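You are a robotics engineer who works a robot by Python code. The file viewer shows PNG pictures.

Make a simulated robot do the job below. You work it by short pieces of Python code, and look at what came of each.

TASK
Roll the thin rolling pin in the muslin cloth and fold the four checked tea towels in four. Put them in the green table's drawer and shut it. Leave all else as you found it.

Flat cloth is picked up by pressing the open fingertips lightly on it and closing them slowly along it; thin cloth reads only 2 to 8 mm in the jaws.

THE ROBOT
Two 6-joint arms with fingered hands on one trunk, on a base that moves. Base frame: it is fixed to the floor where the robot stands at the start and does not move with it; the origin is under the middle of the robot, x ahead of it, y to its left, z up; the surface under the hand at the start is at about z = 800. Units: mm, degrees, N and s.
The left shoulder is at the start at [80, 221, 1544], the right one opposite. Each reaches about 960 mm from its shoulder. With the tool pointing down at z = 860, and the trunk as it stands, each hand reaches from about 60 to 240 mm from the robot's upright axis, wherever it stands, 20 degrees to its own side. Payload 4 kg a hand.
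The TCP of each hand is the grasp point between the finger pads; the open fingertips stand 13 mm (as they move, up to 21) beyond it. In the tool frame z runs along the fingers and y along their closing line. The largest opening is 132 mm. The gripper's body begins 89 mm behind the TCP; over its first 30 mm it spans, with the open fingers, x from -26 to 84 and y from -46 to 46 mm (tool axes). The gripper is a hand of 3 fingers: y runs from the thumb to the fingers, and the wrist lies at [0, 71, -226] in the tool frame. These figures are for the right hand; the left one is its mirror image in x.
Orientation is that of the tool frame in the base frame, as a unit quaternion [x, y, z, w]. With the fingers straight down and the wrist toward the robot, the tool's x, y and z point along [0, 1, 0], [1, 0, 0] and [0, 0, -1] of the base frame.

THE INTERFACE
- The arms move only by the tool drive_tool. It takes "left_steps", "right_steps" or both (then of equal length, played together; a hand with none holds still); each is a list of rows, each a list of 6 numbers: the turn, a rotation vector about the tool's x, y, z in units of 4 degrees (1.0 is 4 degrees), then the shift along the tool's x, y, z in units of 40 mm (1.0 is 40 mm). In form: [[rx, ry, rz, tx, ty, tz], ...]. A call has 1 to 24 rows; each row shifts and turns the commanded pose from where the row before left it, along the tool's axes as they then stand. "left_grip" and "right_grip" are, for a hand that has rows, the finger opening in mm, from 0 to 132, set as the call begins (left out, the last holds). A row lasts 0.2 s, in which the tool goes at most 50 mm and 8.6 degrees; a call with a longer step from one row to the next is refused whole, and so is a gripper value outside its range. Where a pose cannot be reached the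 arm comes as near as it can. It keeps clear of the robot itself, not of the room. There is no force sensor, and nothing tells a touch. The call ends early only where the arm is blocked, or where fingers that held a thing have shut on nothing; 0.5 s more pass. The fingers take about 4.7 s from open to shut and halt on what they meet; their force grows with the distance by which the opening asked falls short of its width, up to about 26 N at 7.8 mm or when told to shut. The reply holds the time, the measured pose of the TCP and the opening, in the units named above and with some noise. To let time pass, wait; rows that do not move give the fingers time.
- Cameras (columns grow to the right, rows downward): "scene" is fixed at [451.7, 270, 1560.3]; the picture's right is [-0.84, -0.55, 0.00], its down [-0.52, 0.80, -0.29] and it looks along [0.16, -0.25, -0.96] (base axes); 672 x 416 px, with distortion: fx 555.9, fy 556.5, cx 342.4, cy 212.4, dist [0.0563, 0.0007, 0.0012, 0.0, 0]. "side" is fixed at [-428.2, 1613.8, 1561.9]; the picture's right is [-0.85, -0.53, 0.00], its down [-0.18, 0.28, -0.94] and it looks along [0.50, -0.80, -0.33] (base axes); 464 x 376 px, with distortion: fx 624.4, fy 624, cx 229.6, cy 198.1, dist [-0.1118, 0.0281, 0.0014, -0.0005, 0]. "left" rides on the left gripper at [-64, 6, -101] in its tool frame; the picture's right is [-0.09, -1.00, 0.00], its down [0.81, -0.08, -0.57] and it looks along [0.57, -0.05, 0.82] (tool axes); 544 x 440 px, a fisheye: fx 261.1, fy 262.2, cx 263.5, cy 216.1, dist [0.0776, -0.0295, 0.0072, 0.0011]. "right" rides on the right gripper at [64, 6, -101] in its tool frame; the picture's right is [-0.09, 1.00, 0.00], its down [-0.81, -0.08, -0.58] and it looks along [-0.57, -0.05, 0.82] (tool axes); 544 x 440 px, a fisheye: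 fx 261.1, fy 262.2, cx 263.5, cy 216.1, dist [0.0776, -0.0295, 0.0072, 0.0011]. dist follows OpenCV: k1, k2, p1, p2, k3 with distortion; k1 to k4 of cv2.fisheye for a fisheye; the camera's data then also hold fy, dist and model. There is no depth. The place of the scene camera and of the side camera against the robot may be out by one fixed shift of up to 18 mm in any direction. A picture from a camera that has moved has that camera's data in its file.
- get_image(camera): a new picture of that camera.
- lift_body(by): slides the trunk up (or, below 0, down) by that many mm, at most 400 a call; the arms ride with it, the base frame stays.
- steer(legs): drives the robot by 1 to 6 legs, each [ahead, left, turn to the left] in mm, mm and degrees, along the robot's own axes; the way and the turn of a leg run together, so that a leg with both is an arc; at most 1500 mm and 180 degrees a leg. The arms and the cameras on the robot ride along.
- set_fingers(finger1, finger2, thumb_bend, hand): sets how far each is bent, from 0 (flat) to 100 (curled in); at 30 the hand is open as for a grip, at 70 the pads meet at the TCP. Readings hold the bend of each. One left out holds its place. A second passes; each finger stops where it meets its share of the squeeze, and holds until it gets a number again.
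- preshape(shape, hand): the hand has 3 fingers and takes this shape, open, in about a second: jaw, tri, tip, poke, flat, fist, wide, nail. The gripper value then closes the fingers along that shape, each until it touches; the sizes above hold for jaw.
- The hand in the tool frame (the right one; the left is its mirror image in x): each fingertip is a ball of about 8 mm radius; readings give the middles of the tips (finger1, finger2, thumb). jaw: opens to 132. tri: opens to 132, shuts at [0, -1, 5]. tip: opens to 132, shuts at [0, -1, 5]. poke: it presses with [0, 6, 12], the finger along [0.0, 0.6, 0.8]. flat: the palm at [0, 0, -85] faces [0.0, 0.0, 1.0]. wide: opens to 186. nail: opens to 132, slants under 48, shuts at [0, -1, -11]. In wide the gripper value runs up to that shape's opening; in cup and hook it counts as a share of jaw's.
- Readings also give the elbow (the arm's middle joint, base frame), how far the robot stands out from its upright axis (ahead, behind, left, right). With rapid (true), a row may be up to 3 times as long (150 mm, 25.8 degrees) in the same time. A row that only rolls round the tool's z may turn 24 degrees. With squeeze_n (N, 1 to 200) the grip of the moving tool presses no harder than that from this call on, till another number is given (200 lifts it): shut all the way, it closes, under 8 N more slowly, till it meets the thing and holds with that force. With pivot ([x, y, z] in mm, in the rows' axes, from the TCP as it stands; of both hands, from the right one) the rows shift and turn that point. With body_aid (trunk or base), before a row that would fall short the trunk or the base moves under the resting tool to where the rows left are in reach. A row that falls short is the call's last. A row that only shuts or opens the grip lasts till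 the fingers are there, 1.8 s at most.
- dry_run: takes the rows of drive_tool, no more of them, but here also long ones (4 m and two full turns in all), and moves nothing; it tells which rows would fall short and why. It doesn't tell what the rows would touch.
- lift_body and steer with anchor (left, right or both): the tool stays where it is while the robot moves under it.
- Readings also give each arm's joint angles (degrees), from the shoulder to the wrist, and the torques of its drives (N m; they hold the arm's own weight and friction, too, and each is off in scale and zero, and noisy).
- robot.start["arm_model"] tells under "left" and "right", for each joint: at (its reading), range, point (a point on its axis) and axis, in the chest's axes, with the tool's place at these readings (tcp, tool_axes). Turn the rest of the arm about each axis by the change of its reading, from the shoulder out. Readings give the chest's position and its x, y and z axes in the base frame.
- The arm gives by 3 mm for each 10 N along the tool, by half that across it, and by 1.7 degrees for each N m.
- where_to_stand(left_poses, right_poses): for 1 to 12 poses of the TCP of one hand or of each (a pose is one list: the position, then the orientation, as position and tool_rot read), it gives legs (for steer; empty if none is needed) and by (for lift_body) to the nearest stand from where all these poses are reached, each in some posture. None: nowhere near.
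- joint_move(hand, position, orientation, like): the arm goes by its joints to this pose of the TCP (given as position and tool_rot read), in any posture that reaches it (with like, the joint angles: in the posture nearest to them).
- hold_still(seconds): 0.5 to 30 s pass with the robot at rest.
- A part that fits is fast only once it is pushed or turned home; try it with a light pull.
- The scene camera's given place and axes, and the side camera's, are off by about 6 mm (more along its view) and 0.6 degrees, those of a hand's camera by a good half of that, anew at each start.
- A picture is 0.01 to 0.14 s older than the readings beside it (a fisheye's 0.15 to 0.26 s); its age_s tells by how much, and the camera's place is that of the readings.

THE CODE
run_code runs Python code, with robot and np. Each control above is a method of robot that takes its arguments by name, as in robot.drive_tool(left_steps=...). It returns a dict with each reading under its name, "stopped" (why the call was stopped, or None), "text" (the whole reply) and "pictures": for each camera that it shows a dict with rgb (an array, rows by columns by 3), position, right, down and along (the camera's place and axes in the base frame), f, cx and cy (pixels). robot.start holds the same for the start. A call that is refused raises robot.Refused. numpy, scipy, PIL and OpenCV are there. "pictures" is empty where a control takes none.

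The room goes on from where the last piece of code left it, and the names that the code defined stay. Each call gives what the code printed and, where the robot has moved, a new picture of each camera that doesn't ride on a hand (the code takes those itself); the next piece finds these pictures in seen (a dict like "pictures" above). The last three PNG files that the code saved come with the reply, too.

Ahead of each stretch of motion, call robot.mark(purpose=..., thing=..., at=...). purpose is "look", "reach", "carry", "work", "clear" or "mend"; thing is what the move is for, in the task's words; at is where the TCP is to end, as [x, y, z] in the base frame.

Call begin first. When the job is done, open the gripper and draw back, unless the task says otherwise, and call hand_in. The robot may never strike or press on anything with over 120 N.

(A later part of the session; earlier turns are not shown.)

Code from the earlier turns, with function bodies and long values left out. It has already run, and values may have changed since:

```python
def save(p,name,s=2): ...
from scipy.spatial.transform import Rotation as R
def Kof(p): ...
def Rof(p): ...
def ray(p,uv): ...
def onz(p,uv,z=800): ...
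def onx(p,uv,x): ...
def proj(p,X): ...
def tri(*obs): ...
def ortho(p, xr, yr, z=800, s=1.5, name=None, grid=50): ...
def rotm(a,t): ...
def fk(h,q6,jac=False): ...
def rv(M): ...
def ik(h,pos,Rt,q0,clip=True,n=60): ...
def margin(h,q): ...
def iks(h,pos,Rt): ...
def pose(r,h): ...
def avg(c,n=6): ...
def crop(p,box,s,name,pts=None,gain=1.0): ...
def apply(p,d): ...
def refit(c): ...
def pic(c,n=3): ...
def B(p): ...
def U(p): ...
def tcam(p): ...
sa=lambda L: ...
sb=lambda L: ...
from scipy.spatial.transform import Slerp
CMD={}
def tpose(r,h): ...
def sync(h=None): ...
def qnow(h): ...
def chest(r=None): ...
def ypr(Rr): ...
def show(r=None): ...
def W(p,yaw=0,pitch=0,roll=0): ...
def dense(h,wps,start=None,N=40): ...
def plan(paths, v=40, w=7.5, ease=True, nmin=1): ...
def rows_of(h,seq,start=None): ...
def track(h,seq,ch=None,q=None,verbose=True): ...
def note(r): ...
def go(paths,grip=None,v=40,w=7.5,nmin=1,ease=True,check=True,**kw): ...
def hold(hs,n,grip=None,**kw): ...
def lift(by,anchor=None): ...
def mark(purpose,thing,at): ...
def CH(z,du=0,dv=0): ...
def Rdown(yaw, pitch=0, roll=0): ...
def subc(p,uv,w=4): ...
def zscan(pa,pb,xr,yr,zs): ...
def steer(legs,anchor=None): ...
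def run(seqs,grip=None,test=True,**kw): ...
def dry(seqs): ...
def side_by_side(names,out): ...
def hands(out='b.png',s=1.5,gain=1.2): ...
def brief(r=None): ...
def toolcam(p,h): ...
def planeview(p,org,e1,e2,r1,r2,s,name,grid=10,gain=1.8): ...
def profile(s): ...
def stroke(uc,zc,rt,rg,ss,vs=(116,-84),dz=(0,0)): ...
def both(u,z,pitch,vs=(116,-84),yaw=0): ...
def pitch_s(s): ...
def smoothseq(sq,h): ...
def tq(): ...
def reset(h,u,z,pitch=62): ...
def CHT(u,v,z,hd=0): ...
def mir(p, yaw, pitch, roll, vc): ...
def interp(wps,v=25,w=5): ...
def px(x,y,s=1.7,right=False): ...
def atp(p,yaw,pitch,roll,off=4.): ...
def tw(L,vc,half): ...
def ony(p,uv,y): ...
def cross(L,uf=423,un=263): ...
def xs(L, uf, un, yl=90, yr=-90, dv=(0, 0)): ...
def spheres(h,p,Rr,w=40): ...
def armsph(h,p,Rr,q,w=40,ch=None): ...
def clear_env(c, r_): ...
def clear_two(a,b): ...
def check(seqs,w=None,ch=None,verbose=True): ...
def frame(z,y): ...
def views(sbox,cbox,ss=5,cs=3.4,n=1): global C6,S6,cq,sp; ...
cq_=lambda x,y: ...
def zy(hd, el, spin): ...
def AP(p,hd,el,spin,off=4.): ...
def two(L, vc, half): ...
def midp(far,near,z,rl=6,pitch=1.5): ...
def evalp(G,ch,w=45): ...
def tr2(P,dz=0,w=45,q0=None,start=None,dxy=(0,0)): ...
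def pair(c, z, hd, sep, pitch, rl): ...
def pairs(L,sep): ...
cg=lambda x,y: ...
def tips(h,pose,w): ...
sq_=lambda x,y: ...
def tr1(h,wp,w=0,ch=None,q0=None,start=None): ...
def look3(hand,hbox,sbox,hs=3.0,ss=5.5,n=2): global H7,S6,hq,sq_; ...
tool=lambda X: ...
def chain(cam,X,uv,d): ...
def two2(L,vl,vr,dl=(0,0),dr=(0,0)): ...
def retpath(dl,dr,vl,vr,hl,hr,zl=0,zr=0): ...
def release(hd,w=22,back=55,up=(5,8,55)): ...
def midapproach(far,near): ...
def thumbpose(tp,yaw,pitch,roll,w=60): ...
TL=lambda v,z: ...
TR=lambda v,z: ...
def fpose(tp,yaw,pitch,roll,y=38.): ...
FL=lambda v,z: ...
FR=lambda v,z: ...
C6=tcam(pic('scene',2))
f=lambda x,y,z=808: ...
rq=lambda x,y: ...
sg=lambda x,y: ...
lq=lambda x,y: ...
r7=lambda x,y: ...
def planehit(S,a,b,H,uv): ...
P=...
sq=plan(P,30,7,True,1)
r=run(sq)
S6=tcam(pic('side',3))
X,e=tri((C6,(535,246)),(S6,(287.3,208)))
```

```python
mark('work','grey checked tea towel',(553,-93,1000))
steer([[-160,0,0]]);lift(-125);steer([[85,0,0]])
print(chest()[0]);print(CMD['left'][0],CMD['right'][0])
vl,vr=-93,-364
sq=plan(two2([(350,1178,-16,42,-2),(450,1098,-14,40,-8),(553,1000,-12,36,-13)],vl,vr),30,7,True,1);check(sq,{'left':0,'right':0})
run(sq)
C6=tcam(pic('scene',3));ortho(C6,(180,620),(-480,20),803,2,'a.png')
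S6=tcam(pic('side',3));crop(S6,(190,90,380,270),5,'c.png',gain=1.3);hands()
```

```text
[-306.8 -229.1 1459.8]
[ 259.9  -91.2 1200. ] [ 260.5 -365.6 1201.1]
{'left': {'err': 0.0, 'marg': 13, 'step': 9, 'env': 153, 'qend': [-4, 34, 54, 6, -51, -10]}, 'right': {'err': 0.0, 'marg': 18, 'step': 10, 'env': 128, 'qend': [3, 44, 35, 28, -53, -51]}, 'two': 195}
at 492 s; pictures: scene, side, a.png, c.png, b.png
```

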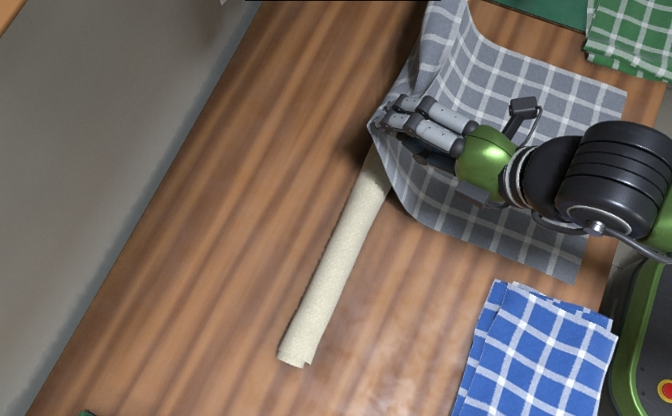

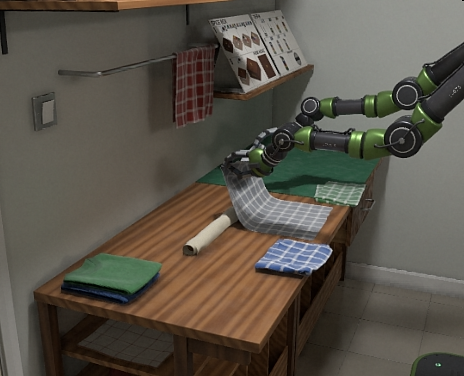

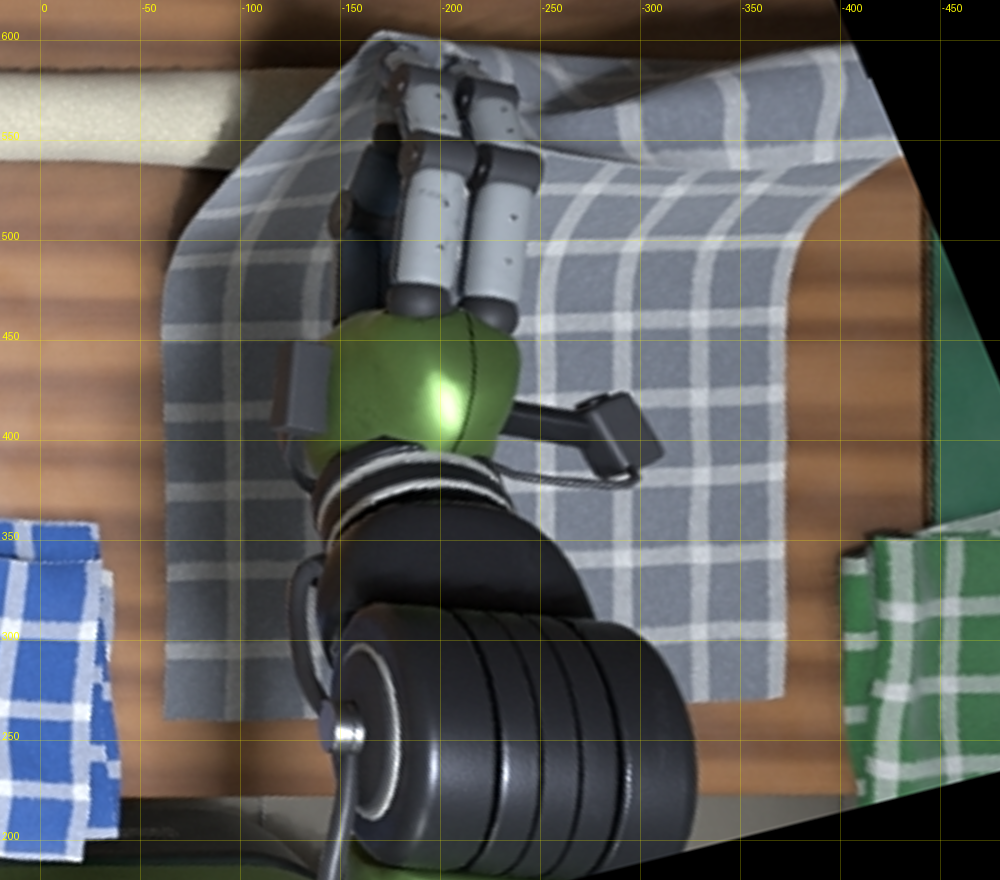

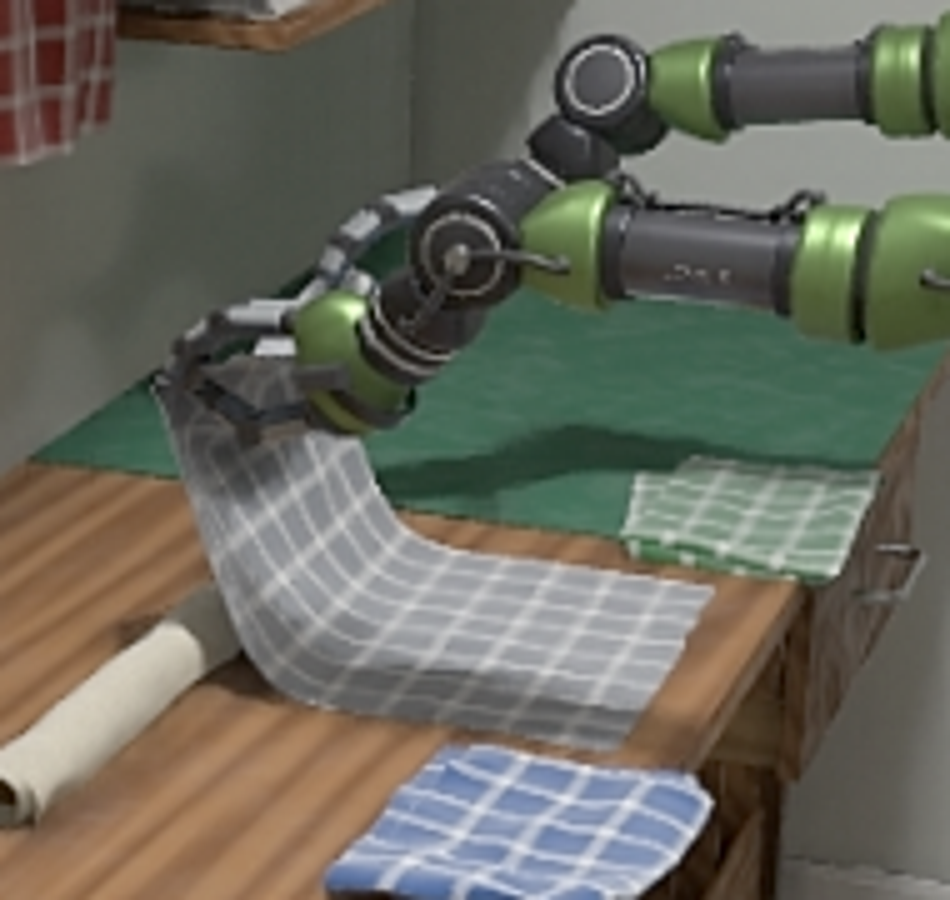

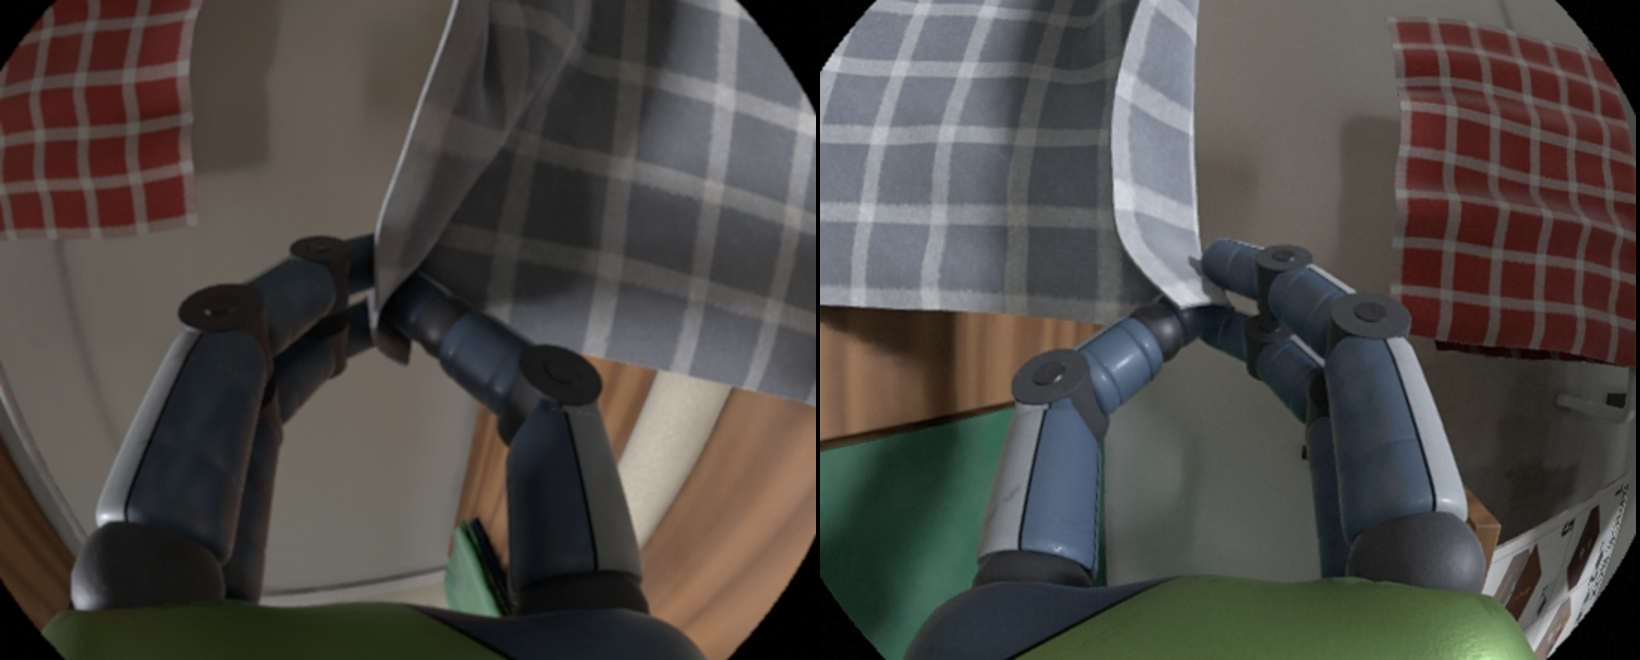

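```python
P=retpath(10,17,-88,-359,-12,34,-16,-18)
sq=plan(P,26,7,True,1);check(sq,{'left':0,'right':0})
print([(a[0]+4*a[1][:,2]).round().tolist() for a in sq['left']])
print(dry(sq))
mark('work','grey checked tea towel',P['left'][-1][0])
run(sq)
C6=tcam(pic('scene',3));ortho(C6,(180,620),(-480,20),803,2,'a.png')
S6=tcam(pic('side',3));crop(S6,(210,130,380,270),6,'c.png',gain=1.3);hands()
```

```text
{'left': {'err': 0.3, 'marg': 27, 'step': 5, 'env': 10, 'qend': [-8, 5, 84, 0, -88, -4]}, 'right': {'err': 0.1, 'marg': 28, 'step': 7, 'env': 10, 'qend': [-5, 9, 79, 0, -87, -29]}, 'two': 162}
[[545.0, -92.0, 989.0], [528.0, -91.0, 972.0], [507.0, -90.0, 960.0], [483.0, -90.0, 952.0], [459.0, -89.0, 947.0], [435.0, -88.0, 943.0], [412.0, -88.0, 937.0], [389.0, -88.0, 927.0], [369.0, -88.0, 913.0], [349.0, -88.0, 898.0], [331.0, -88.0, 881.0], [314.0, -88.0, 864.0], [298.0, -88.0, 845.0], [285.0, -88.0, 832.0], [278.0, -88.0, 825.0]]
[]
at 496 s; pictures: scene, side, a.png, c.png, b.png
```

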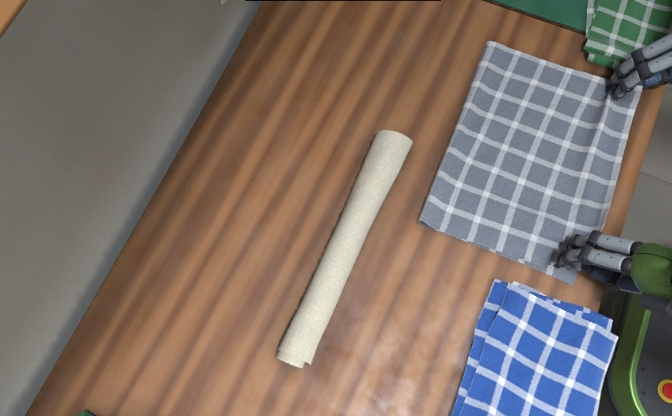

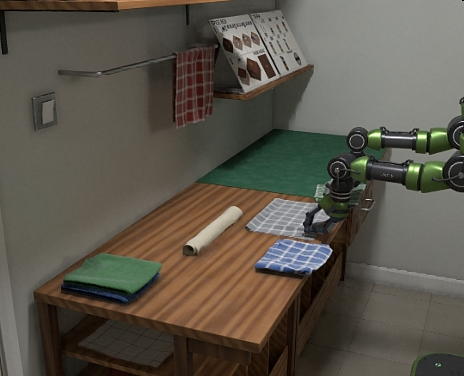

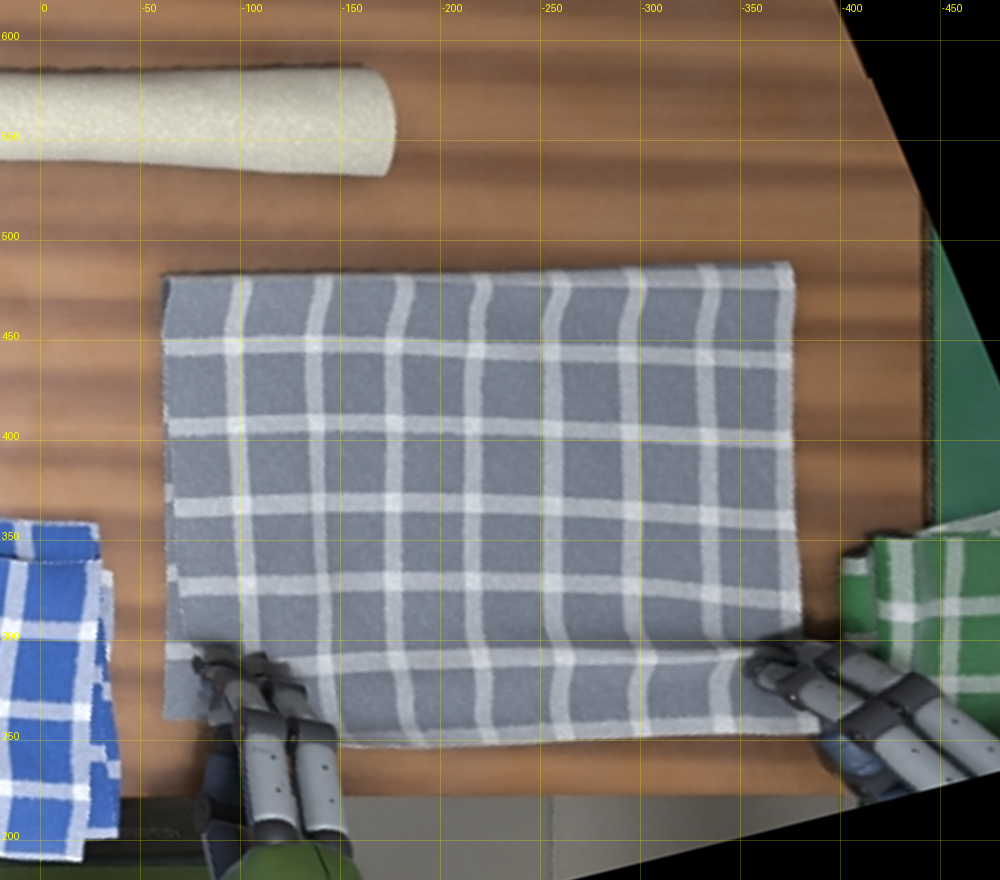

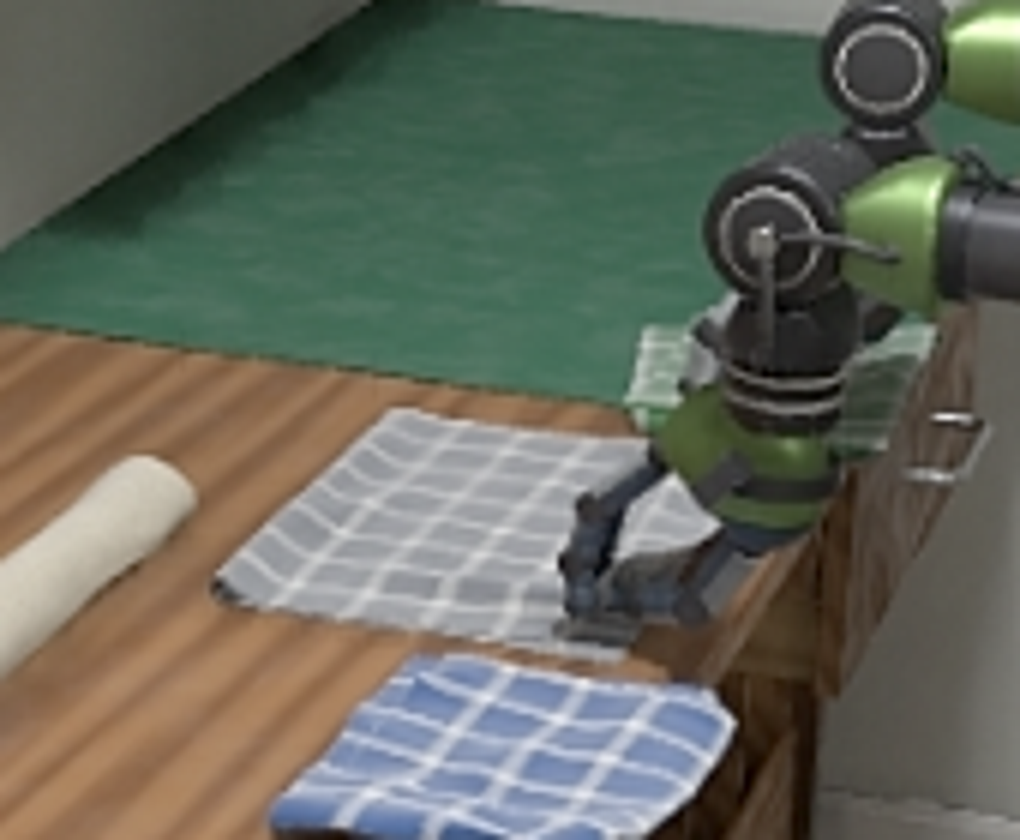

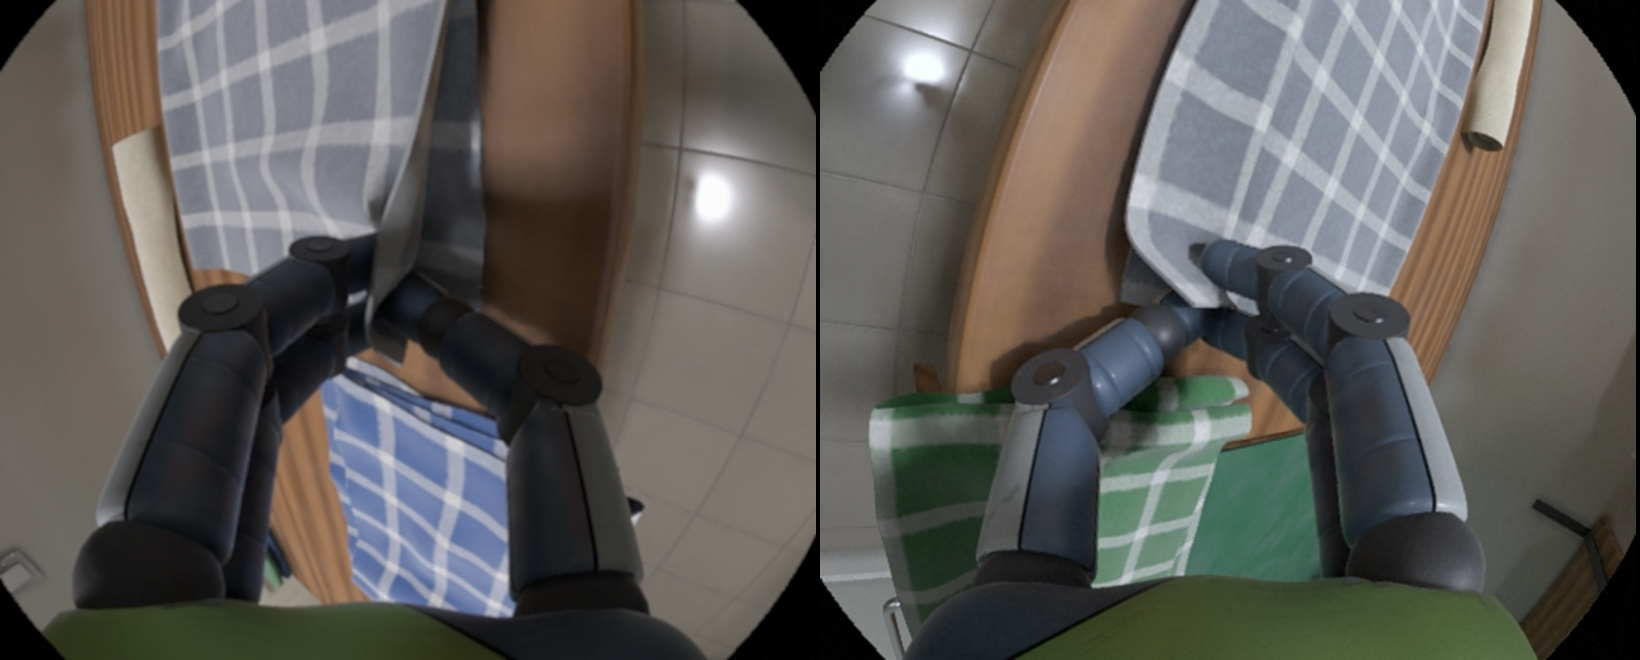

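```python
Lp=[(300,872,-42,8),(352,950,-28,10),(430,998,-18,14),(482,975,-17,16),(455,945,-22,18),(412,926,-27,20),(367,898,-34,22),(328,864,-41,24),(305,840,-46,25),(293,825,-49,25)]
P={'left':[AP((u,-87,z),-12,e,0) for u,z,e,d in Lp],'right':[AP((u+d,-359,z),34,e,0) for u,z,e,d in Lp]}
sq=plan(P,28,7,True,1);check(sq,{'left':0,'right':0});print(len(sq['left']))
mark('mend','grey checked tea towel',P['left'][-1][0])
run(sq)
C6=tcam(pic('scene',3));ortho(C6,(180,620),(-480,20),803,2,'a.png')
S6=tcam(pic('side',3));crop(S6,(210,130,380,270),6,'c.png',gain=1.3);hands()
```

```text
{'left': {'err': 0.3, 'marg': 27, 'step': 8, 'env': 10, 'qend': [-7, 8, 80, 0, -87, -4]}, 'right': {'err': 0.3, 'marg': 28, 'step': 10, 'env': 10, 'qend': [-5, 14, 71, 0, -85, -30]}, 'two': 164}
21
at 501 s; pictures: scene, side, a.png, c.png, b.png
```

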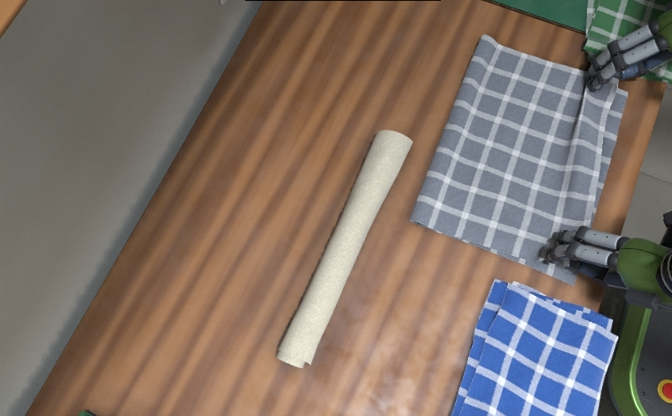

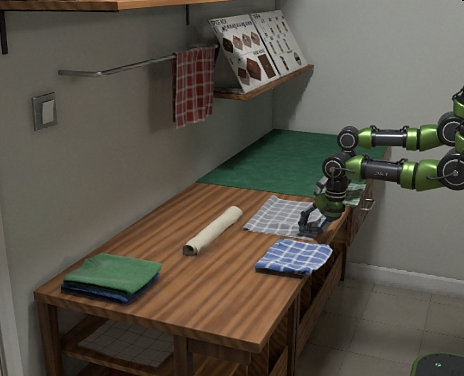

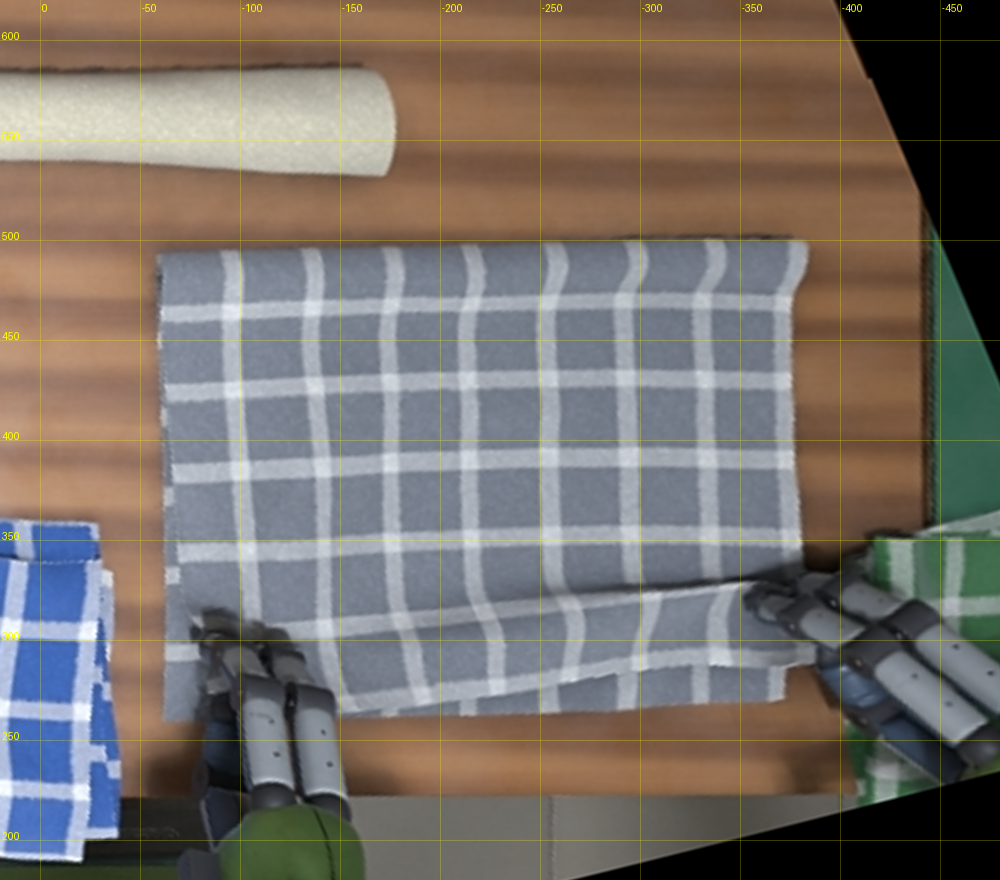

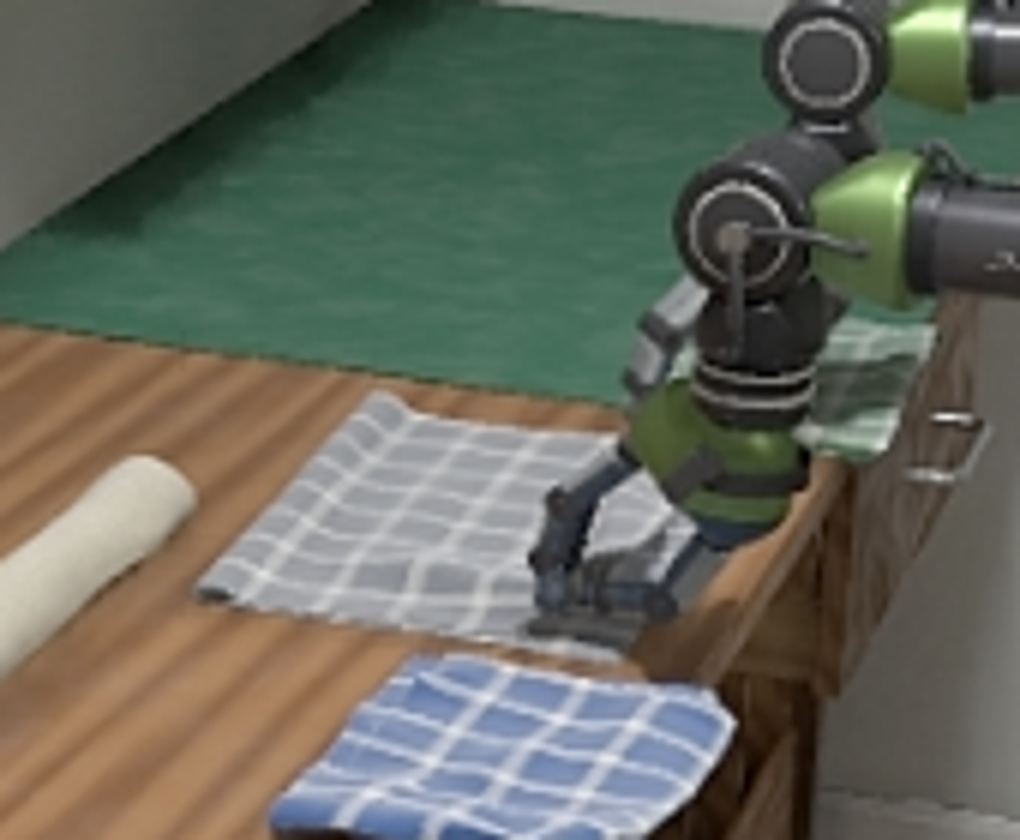

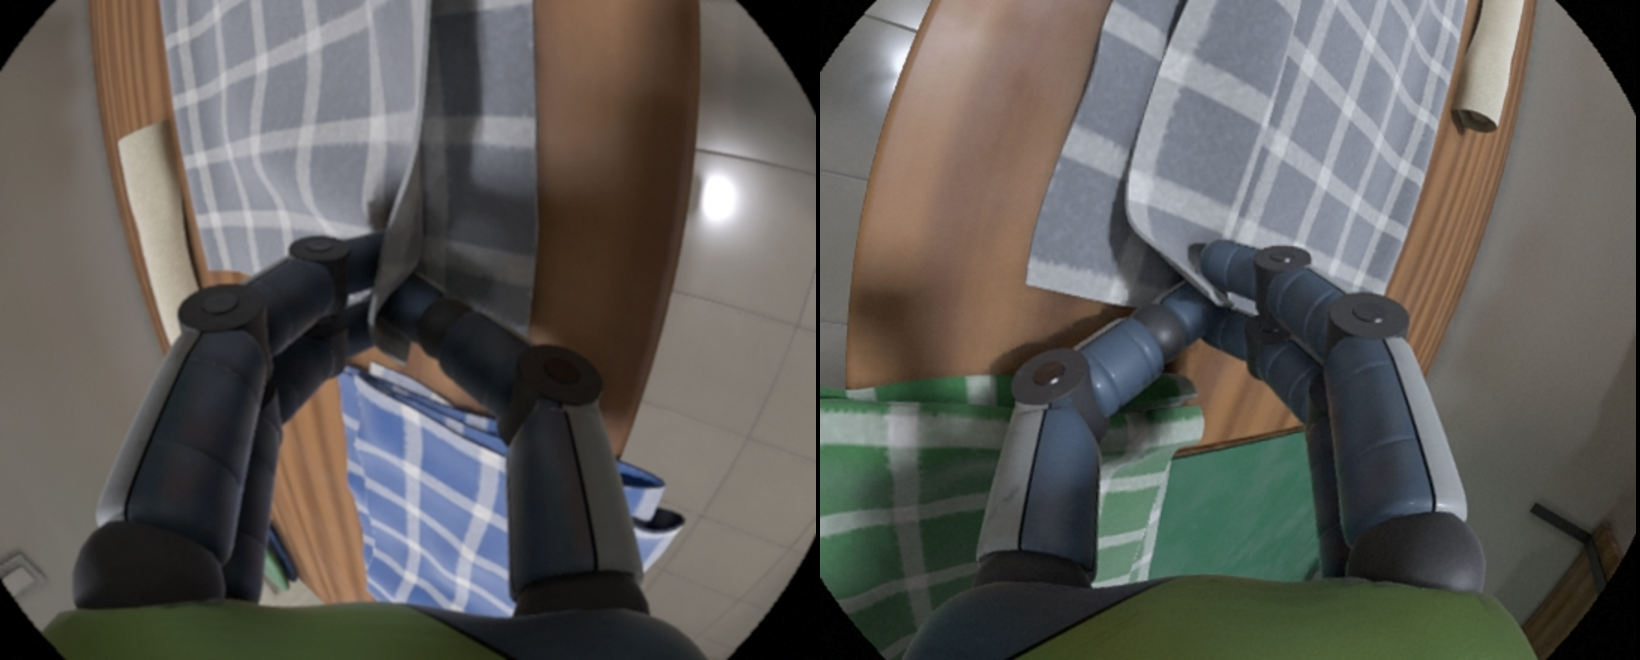

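```python
mark('clear','grey checked tea towel',CMD['left'][0]+np.array([-74,10,55]))
release({'left':-8,'right':16})
C6=tcam(pic('scene',3));ortho(C6,(180,620),(-480,20),803,2,'a.png')
S6=tcam(pic('side',3));crop(S6,(210,130,380,270),6,'c.png',gain=1.3)
print(CMD['left'][0],CMD['right'][0],chest()[0])
```

```text
{'left': {'err': 0.2, 'marg': 17, 'step': 4, 'env': 4, 'qend': [-7, -4, 103, 0, -98, -4]}, 'right': {'err': 0.2, 'marg': 17, 'step': 4, 'env': 4, 'qend': [-3, 2, 96, 1, -98, -32]}, 'two': 164}
[216.2 -76.  883. ] [ 243.7 -381.1  883. ] [-304.2 -229.2 1459.7]
at 504 s; pictures: scene, side, a.png, c.png
```

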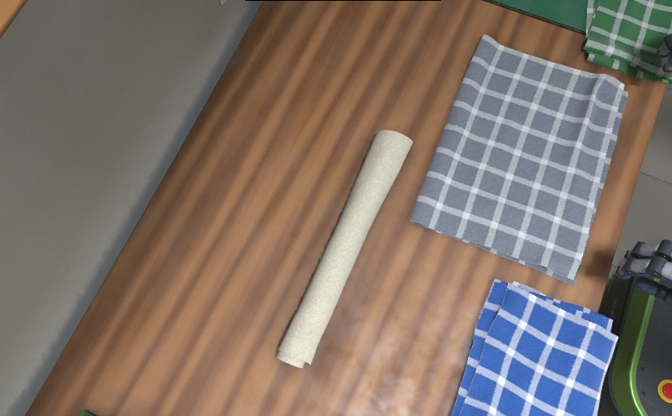

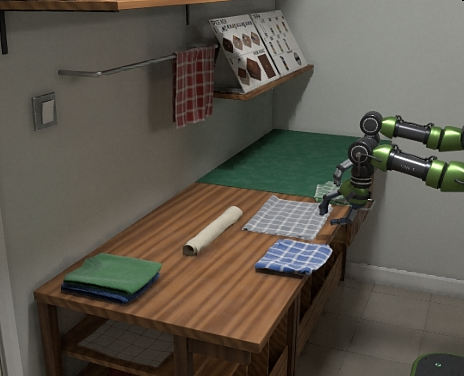

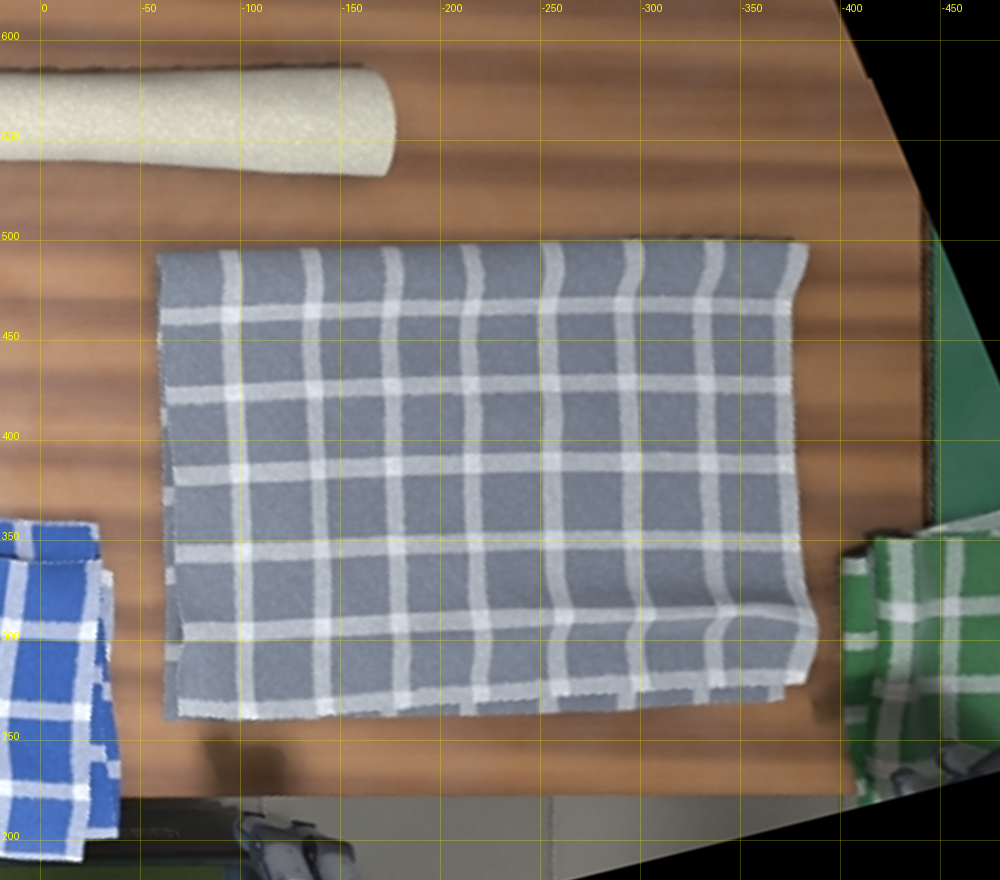

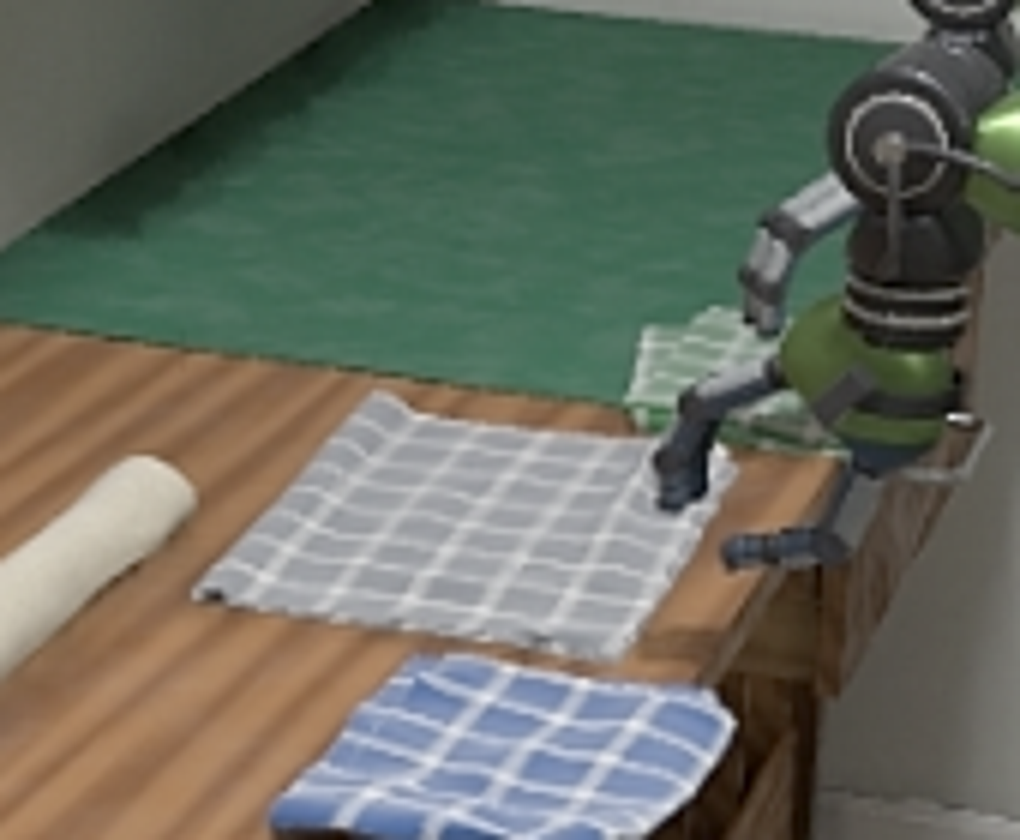

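```python
def midapproach(far,near,z=814):
    G=midp(far,near,z,rl=5.5);Gh=midp(far,near,836,pitch=3,rl=6)
    P={'left':[W((far[0]+12,far[1]+105,882),-38,36,0),W((far[0]+12,far[1]+36,866),-70,18,-4),Gh['left']],
       'right':[W((near[0]+95,near[1]-115,880),-22,36,0),W((near[0]+8,near[1]-52,865),-70,12,5),Gh['right']]}
    a=plan(P,36,8,True,1)
    b={h:[(Gh[h][0]+(G[h][0]-Gh[h][0])*t,Slerp([0,1],R.from_matrix([Gh[h][1],G[h][1]]))(t).as_matrix()) for t in(.45,.8,1)] for h in G}
    return G,{h:a[h]+b[h] for h in G}
far=(467,-218);near=(302,-220)
mark('reach','grey checked tea towel',(*far,814))
steer([[268,12,0]]);print(chest()[0])
G,sq=midapproach(far,near);check(sq,{'left':66,'right':66});print(dry(sq),len(sq['left']))
for h in G:print(tips(h,G[h],66))
```

```text
[ -42.4 -218.  1459.8]
{'left': {'err': 0.3, 'marg': 4, 'step': 6, 'env': -1, 'qend': [-32, 28, 50, -30, -103, -60]}, 'right': {'err': 0.2, 'marg': 12, 'step': 11, 'env': -1, 'qend': [-32, -13, 102, 33, -66, 112]}, 'two': 10}
[] 21
[[ 479. -259.  809.]
 [ 455. -259.  811.]
 [ 466. -177.  809.]
 [ 468. -166.  833.]
 [ 471. -154.  857.]]
[[ 315. -261.  811.]
 [ 291. -261.  809.]
 [ 302. -179.  809.]
 [ 299. -168.  833.]
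 [ 297. -156.  857.]]
at 506 s; pictures: scene, side
```

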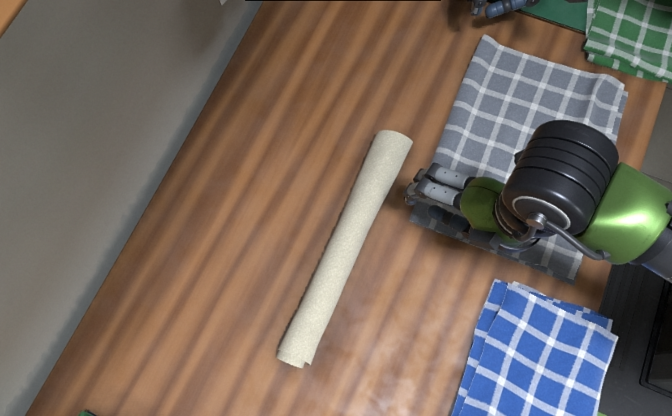

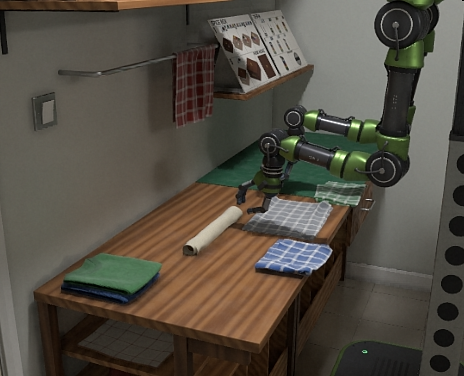

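```python
r=run(sq,{'left':66,'right':66})
print([ (h,tpose(r,h)[0],r[h+'_width']) for h in('left','right')])
hands('a.png')
mark('work','grey checked tea towel',(*far,874))
r=hold(['left','right'],1,{'left':0,'right':0})
print(r['left_width'],r['right_width'])
r=hold(['left','right'],3)
print(r['left_width'],r['right_width'])
hands()
```

```text
[('left', array([ 469.5, -218.5,  815.4]), 65.1), ('right', array([ 305. , -219.7,  816. ]), 65.5)]
1.4 8.0
1.4 8.0
at 516 s; pictures: scene, side, a.png, b.png
```

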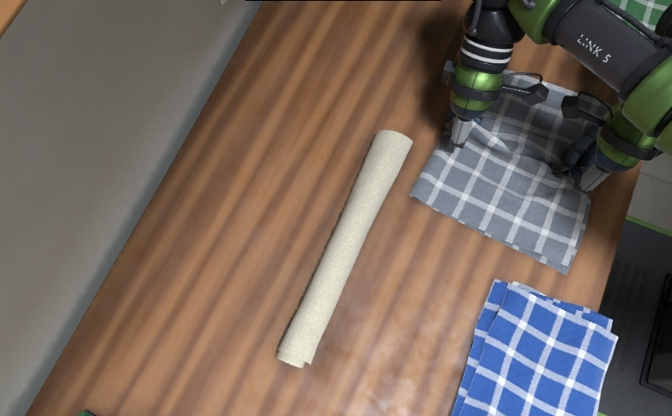

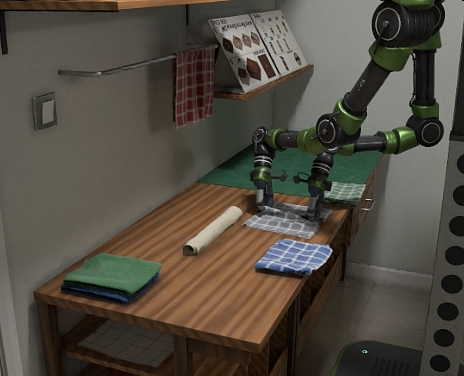

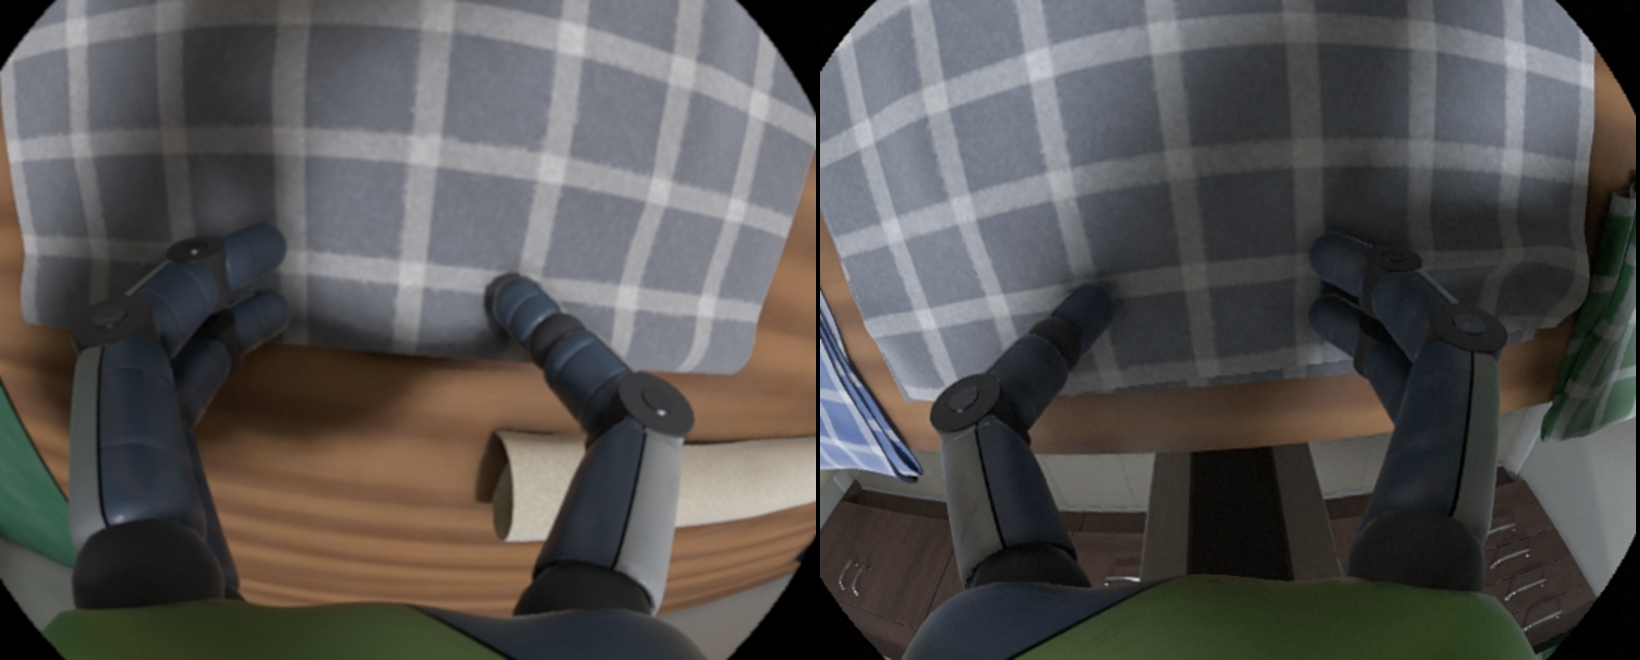

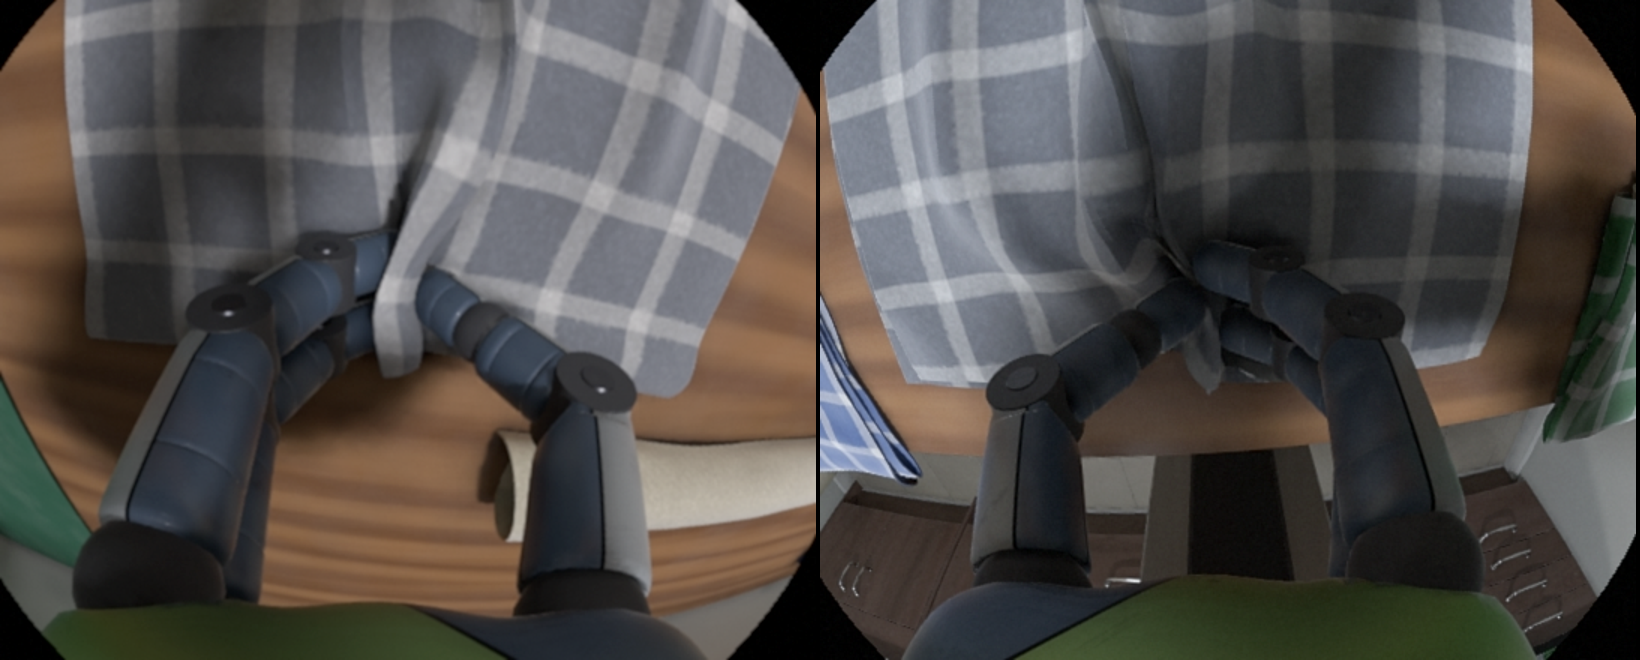

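```python
r=lift(60);print(r['left_width'],r['right_width'])
hands();S6=tcam(pic('side',3));crop(S6,(210,130,380,270),6,'c.png',gain=1.3)
```

```text
0.9 7.7
at 517 s; pictures: scene, side, b.png, c.png
```

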